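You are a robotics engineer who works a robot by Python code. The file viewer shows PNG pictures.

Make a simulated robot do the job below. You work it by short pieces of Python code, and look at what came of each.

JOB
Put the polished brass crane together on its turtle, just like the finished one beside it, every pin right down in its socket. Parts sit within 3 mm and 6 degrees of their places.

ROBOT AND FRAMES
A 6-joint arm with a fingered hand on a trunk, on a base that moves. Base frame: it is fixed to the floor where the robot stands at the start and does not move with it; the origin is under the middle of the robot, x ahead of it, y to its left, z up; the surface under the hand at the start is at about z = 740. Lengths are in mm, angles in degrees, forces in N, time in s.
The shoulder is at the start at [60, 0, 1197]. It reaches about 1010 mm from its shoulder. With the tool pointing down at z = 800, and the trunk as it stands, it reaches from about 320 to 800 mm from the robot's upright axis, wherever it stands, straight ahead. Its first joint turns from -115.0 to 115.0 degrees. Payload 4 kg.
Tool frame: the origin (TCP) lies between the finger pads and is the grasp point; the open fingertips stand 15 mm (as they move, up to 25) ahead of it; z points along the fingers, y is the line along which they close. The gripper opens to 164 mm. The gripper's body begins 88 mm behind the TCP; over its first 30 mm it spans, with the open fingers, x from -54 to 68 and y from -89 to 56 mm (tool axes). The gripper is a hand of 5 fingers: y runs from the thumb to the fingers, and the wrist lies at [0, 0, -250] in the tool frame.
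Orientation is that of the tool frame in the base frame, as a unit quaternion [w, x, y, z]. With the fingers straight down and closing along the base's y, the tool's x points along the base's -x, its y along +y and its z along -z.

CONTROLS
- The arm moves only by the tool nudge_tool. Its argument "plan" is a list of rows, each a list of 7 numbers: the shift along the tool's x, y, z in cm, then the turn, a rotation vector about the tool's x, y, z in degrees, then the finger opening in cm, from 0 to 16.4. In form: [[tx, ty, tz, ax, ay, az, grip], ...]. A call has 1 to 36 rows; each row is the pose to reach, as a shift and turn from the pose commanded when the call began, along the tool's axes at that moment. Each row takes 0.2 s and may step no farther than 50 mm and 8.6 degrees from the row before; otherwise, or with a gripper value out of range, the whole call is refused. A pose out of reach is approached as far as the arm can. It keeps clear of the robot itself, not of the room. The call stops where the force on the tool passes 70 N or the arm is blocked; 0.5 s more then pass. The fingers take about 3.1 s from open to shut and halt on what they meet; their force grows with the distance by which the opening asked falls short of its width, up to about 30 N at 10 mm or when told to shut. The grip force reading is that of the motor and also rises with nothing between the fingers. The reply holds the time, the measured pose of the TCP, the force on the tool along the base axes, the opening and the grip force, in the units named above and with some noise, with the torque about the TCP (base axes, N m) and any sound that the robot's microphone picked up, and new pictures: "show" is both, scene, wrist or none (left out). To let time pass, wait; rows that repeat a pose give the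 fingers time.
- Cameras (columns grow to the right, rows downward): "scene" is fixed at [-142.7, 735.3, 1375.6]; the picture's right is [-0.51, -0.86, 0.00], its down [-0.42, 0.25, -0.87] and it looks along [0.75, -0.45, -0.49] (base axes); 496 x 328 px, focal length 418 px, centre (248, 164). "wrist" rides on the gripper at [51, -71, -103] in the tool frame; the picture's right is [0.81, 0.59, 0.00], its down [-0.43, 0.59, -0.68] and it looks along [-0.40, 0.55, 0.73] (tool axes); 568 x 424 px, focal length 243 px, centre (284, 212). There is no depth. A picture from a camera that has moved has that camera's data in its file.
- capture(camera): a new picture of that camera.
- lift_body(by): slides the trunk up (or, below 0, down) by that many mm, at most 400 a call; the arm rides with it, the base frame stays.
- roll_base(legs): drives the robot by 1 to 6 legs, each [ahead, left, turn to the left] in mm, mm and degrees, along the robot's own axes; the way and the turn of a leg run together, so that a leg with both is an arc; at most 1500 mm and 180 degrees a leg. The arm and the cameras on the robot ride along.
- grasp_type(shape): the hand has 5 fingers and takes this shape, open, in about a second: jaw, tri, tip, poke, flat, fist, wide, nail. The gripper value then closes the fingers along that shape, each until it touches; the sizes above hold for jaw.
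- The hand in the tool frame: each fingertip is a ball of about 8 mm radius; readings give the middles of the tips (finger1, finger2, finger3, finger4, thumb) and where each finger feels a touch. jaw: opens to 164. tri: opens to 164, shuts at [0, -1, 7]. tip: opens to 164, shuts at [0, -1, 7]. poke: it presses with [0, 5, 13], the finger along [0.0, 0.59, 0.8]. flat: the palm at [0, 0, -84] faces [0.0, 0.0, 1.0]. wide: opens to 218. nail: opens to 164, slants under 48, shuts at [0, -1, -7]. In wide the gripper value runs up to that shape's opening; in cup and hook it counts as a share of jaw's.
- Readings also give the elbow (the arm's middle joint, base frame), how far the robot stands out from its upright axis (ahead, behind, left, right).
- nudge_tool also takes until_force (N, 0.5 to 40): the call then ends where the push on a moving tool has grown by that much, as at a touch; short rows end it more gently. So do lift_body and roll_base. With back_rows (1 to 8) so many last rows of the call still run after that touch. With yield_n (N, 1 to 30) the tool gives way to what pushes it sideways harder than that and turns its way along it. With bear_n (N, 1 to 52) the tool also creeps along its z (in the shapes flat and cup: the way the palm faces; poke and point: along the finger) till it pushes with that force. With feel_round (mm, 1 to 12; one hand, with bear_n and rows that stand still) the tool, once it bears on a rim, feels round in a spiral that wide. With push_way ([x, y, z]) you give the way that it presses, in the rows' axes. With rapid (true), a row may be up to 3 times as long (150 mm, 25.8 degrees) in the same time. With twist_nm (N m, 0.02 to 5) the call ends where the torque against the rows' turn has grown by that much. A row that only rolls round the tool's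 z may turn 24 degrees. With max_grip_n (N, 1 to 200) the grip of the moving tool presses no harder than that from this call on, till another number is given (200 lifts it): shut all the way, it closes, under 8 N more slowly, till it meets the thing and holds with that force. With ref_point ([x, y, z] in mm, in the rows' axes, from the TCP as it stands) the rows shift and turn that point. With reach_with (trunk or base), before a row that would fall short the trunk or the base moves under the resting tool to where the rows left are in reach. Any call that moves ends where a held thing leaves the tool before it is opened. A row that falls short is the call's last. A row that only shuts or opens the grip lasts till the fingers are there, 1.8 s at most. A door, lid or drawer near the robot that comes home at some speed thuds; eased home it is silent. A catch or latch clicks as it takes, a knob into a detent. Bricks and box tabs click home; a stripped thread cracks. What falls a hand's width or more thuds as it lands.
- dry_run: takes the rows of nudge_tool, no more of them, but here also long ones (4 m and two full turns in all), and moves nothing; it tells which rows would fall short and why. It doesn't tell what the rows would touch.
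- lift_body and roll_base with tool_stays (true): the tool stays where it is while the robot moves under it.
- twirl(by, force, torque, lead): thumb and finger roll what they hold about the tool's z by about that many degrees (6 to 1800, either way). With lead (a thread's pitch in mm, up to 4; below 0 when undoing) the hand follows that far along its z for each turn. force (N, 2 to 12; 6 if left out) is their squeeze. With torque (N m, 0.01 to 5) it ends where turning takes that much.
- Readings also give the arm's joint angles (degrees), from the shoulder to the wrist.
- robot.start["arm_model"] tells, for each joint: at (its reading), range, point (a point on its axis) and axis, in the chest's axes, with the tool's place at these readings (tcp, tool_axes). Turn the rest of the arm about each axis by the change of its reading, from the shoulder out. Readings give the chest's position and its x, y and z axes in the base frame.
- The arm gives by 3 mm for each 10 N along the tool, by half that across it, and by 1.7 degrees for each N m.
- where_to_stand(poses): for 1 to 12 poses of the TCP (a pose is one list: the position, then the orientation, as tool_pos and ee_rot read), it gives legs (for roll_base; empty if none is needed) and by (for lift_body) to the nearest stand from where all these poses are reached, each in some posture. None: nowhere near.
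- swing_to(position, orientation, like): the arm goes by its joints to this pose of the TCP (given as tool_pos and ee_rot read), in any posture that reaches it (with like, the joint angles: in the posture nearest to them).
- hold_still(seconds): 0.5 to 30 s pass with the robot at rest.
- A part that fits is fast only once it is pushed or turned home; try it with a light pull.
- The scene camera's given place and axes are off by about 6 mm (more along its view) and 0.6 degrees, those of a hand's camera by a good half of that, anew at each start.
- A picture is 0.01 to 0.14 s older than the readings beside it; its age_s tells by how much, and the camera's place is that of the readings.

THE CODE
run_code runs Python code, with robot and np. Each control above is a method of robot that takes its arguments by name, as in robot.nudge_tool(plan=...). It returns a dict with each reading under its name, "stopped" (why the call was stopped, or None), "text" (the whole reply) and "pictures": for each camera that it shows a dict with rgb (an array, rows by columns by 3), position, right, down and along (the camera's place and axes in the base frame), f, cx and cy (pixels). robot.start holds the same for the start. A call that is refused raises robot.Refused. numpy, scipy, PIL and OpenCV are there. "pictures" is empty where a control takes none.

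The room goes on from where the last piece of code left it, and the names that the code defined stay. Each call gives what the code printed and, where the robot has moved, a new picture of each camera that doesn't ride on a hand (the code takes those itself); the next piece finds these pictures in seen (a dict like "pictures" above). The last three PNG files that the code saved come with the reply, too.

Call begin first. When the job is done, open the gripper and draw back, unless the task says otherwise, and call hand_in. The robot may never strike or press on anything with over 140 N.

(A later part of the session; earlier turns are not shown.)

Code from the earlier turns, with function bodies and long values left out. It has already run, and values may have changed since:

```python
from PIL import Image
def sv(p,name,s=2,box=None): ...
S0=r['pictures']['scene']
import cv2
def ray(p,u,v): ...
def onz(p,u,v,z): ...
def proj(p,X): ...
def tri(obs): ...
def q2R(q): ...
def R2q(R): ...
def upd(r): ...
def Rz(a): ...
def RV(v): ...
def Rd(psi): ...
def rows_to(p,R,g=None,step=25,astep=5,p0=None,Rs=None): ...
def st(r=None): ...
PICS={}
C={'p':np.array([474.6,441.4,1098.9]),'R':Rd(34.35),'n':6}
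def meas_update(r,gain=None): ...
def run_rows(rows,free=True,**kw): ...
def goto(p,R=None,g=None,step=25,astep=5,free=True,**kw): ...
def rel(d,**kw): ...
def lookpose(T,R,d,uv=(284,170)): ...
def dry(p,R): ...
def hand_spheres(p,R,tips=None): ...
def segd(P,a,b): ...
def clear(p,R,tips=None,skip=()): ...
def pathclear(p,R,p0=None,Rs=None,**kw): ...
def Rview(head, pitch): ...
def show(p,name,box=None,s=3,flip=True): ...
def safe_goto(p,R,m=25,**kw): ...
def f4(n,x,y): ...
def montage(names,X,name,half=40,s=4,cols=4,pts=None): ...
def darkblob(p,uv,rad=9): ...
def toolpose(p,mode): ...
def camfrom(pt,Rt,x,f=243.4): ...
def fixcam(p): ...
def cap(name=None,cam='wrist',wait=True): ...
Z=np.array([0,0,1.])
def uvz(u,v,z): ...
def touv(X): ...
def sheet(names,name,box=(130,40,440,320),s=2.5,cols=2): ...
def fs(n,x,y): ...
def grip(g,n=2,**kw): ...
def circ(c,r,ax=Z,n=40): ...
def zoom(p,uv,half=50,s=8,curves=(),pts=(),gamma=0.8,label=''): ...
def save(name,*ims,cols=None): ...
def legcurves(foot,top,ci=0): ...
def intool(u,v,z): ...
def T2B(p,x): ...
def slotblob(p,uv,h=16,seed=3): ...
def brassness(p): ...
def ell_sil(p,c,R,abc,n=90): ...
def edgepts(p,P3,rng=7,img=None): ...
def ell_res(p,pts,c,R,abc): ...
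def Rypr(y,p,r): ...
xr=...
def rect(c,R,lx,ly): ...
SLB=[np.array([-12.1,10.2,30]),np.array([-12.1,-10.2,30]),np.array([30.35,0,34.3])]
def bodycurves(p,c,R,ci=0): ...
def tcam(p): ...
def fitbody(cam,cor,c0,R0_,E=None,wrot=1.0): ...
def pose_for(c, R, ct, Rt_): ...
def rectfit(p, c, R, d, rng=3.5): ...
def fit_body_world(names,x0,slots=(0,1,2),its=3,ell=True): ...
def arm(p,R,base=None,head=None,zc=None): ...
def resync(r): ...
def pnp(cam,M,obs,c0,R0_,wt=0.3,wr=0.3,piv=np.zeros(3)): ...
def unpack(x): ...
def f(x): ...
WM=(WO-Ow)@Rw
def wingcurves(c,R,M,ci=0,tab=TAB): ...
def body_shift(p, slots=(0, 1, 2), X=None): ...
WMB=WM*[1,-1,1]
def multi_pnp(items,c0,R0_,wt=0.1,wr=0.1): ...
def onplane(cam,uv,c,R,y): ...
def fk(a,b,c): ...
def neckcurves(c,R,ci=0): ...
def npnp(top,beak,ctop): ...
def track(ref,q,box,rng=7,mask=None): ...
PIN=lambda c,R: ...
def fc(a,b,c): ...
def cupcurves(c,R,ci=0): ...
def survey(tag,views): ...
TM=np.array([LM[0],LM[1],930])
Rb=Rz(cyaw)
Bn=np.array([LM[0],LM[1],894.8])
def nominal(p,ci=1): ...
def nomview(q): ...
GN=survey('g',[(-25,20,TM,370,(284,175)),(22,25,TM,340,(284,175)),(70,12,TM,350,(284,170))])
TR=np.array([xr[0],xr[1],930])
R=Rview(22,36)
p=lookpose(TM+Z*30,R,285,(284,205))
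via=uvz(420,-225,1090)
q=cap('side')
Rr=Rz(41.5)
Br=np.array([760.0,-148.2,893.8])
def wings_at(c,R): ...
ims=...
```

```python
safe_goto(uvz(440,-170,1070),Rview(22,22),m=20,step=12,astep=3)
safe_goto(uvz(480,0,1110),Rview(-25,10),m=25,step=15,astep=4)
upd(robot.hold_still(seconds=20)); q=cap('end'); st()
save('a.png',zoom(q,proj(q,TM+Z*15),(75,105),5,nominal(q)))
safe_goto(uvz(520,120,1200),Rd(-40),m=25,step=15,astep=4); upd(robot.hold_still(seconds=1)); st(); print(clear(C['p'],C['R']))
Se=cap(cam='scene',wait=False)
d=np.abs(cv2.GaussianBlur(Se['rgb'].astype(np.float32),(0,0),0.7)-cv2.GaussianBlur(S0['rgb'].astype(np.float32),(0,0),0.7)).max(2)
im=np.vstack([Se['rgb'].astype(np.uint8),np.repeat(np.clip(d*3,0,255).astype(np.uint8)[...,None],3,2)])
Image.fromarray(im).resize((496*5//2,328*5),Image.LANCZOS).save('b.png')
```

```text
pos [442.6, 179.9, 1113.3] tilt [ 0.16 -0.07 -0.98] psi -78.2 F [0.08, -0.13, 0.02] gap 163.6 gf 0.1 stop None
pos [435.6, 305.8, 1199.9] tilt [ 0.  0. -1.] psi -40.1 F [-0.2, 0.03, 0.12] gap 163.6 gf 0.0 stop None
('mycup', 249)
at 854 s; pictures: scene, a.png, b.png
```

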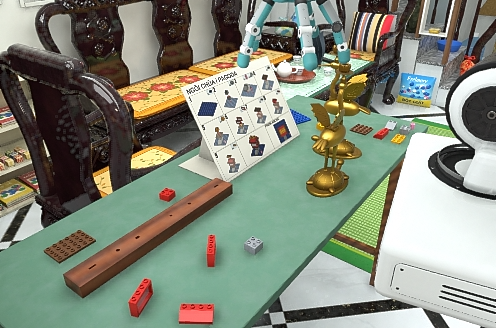

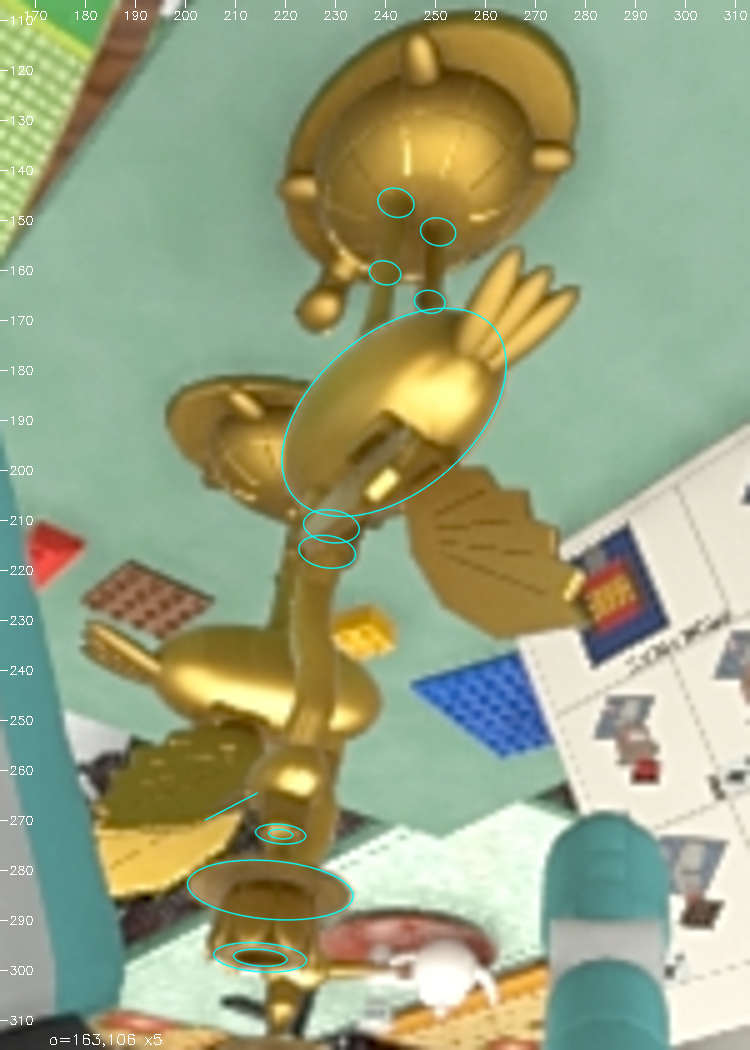

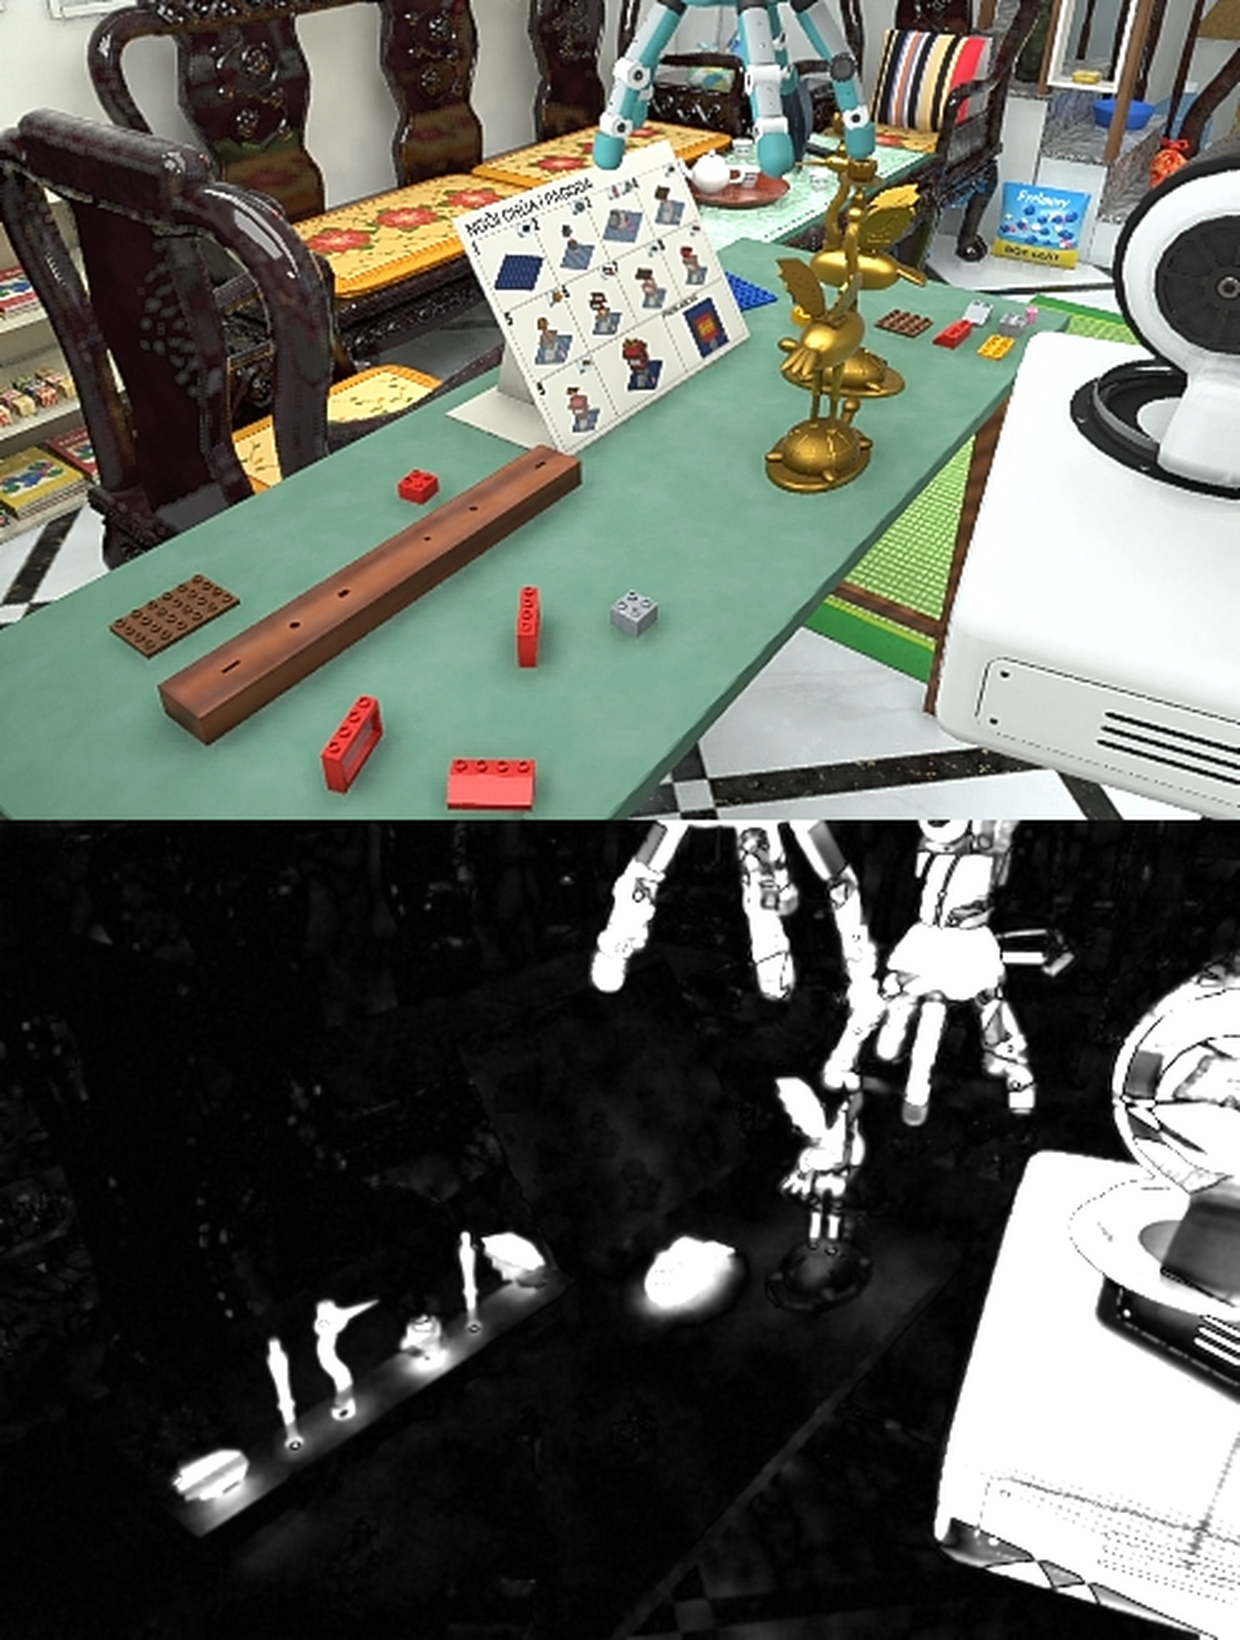

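Request:
hand_in()

```text
Handed in.
```

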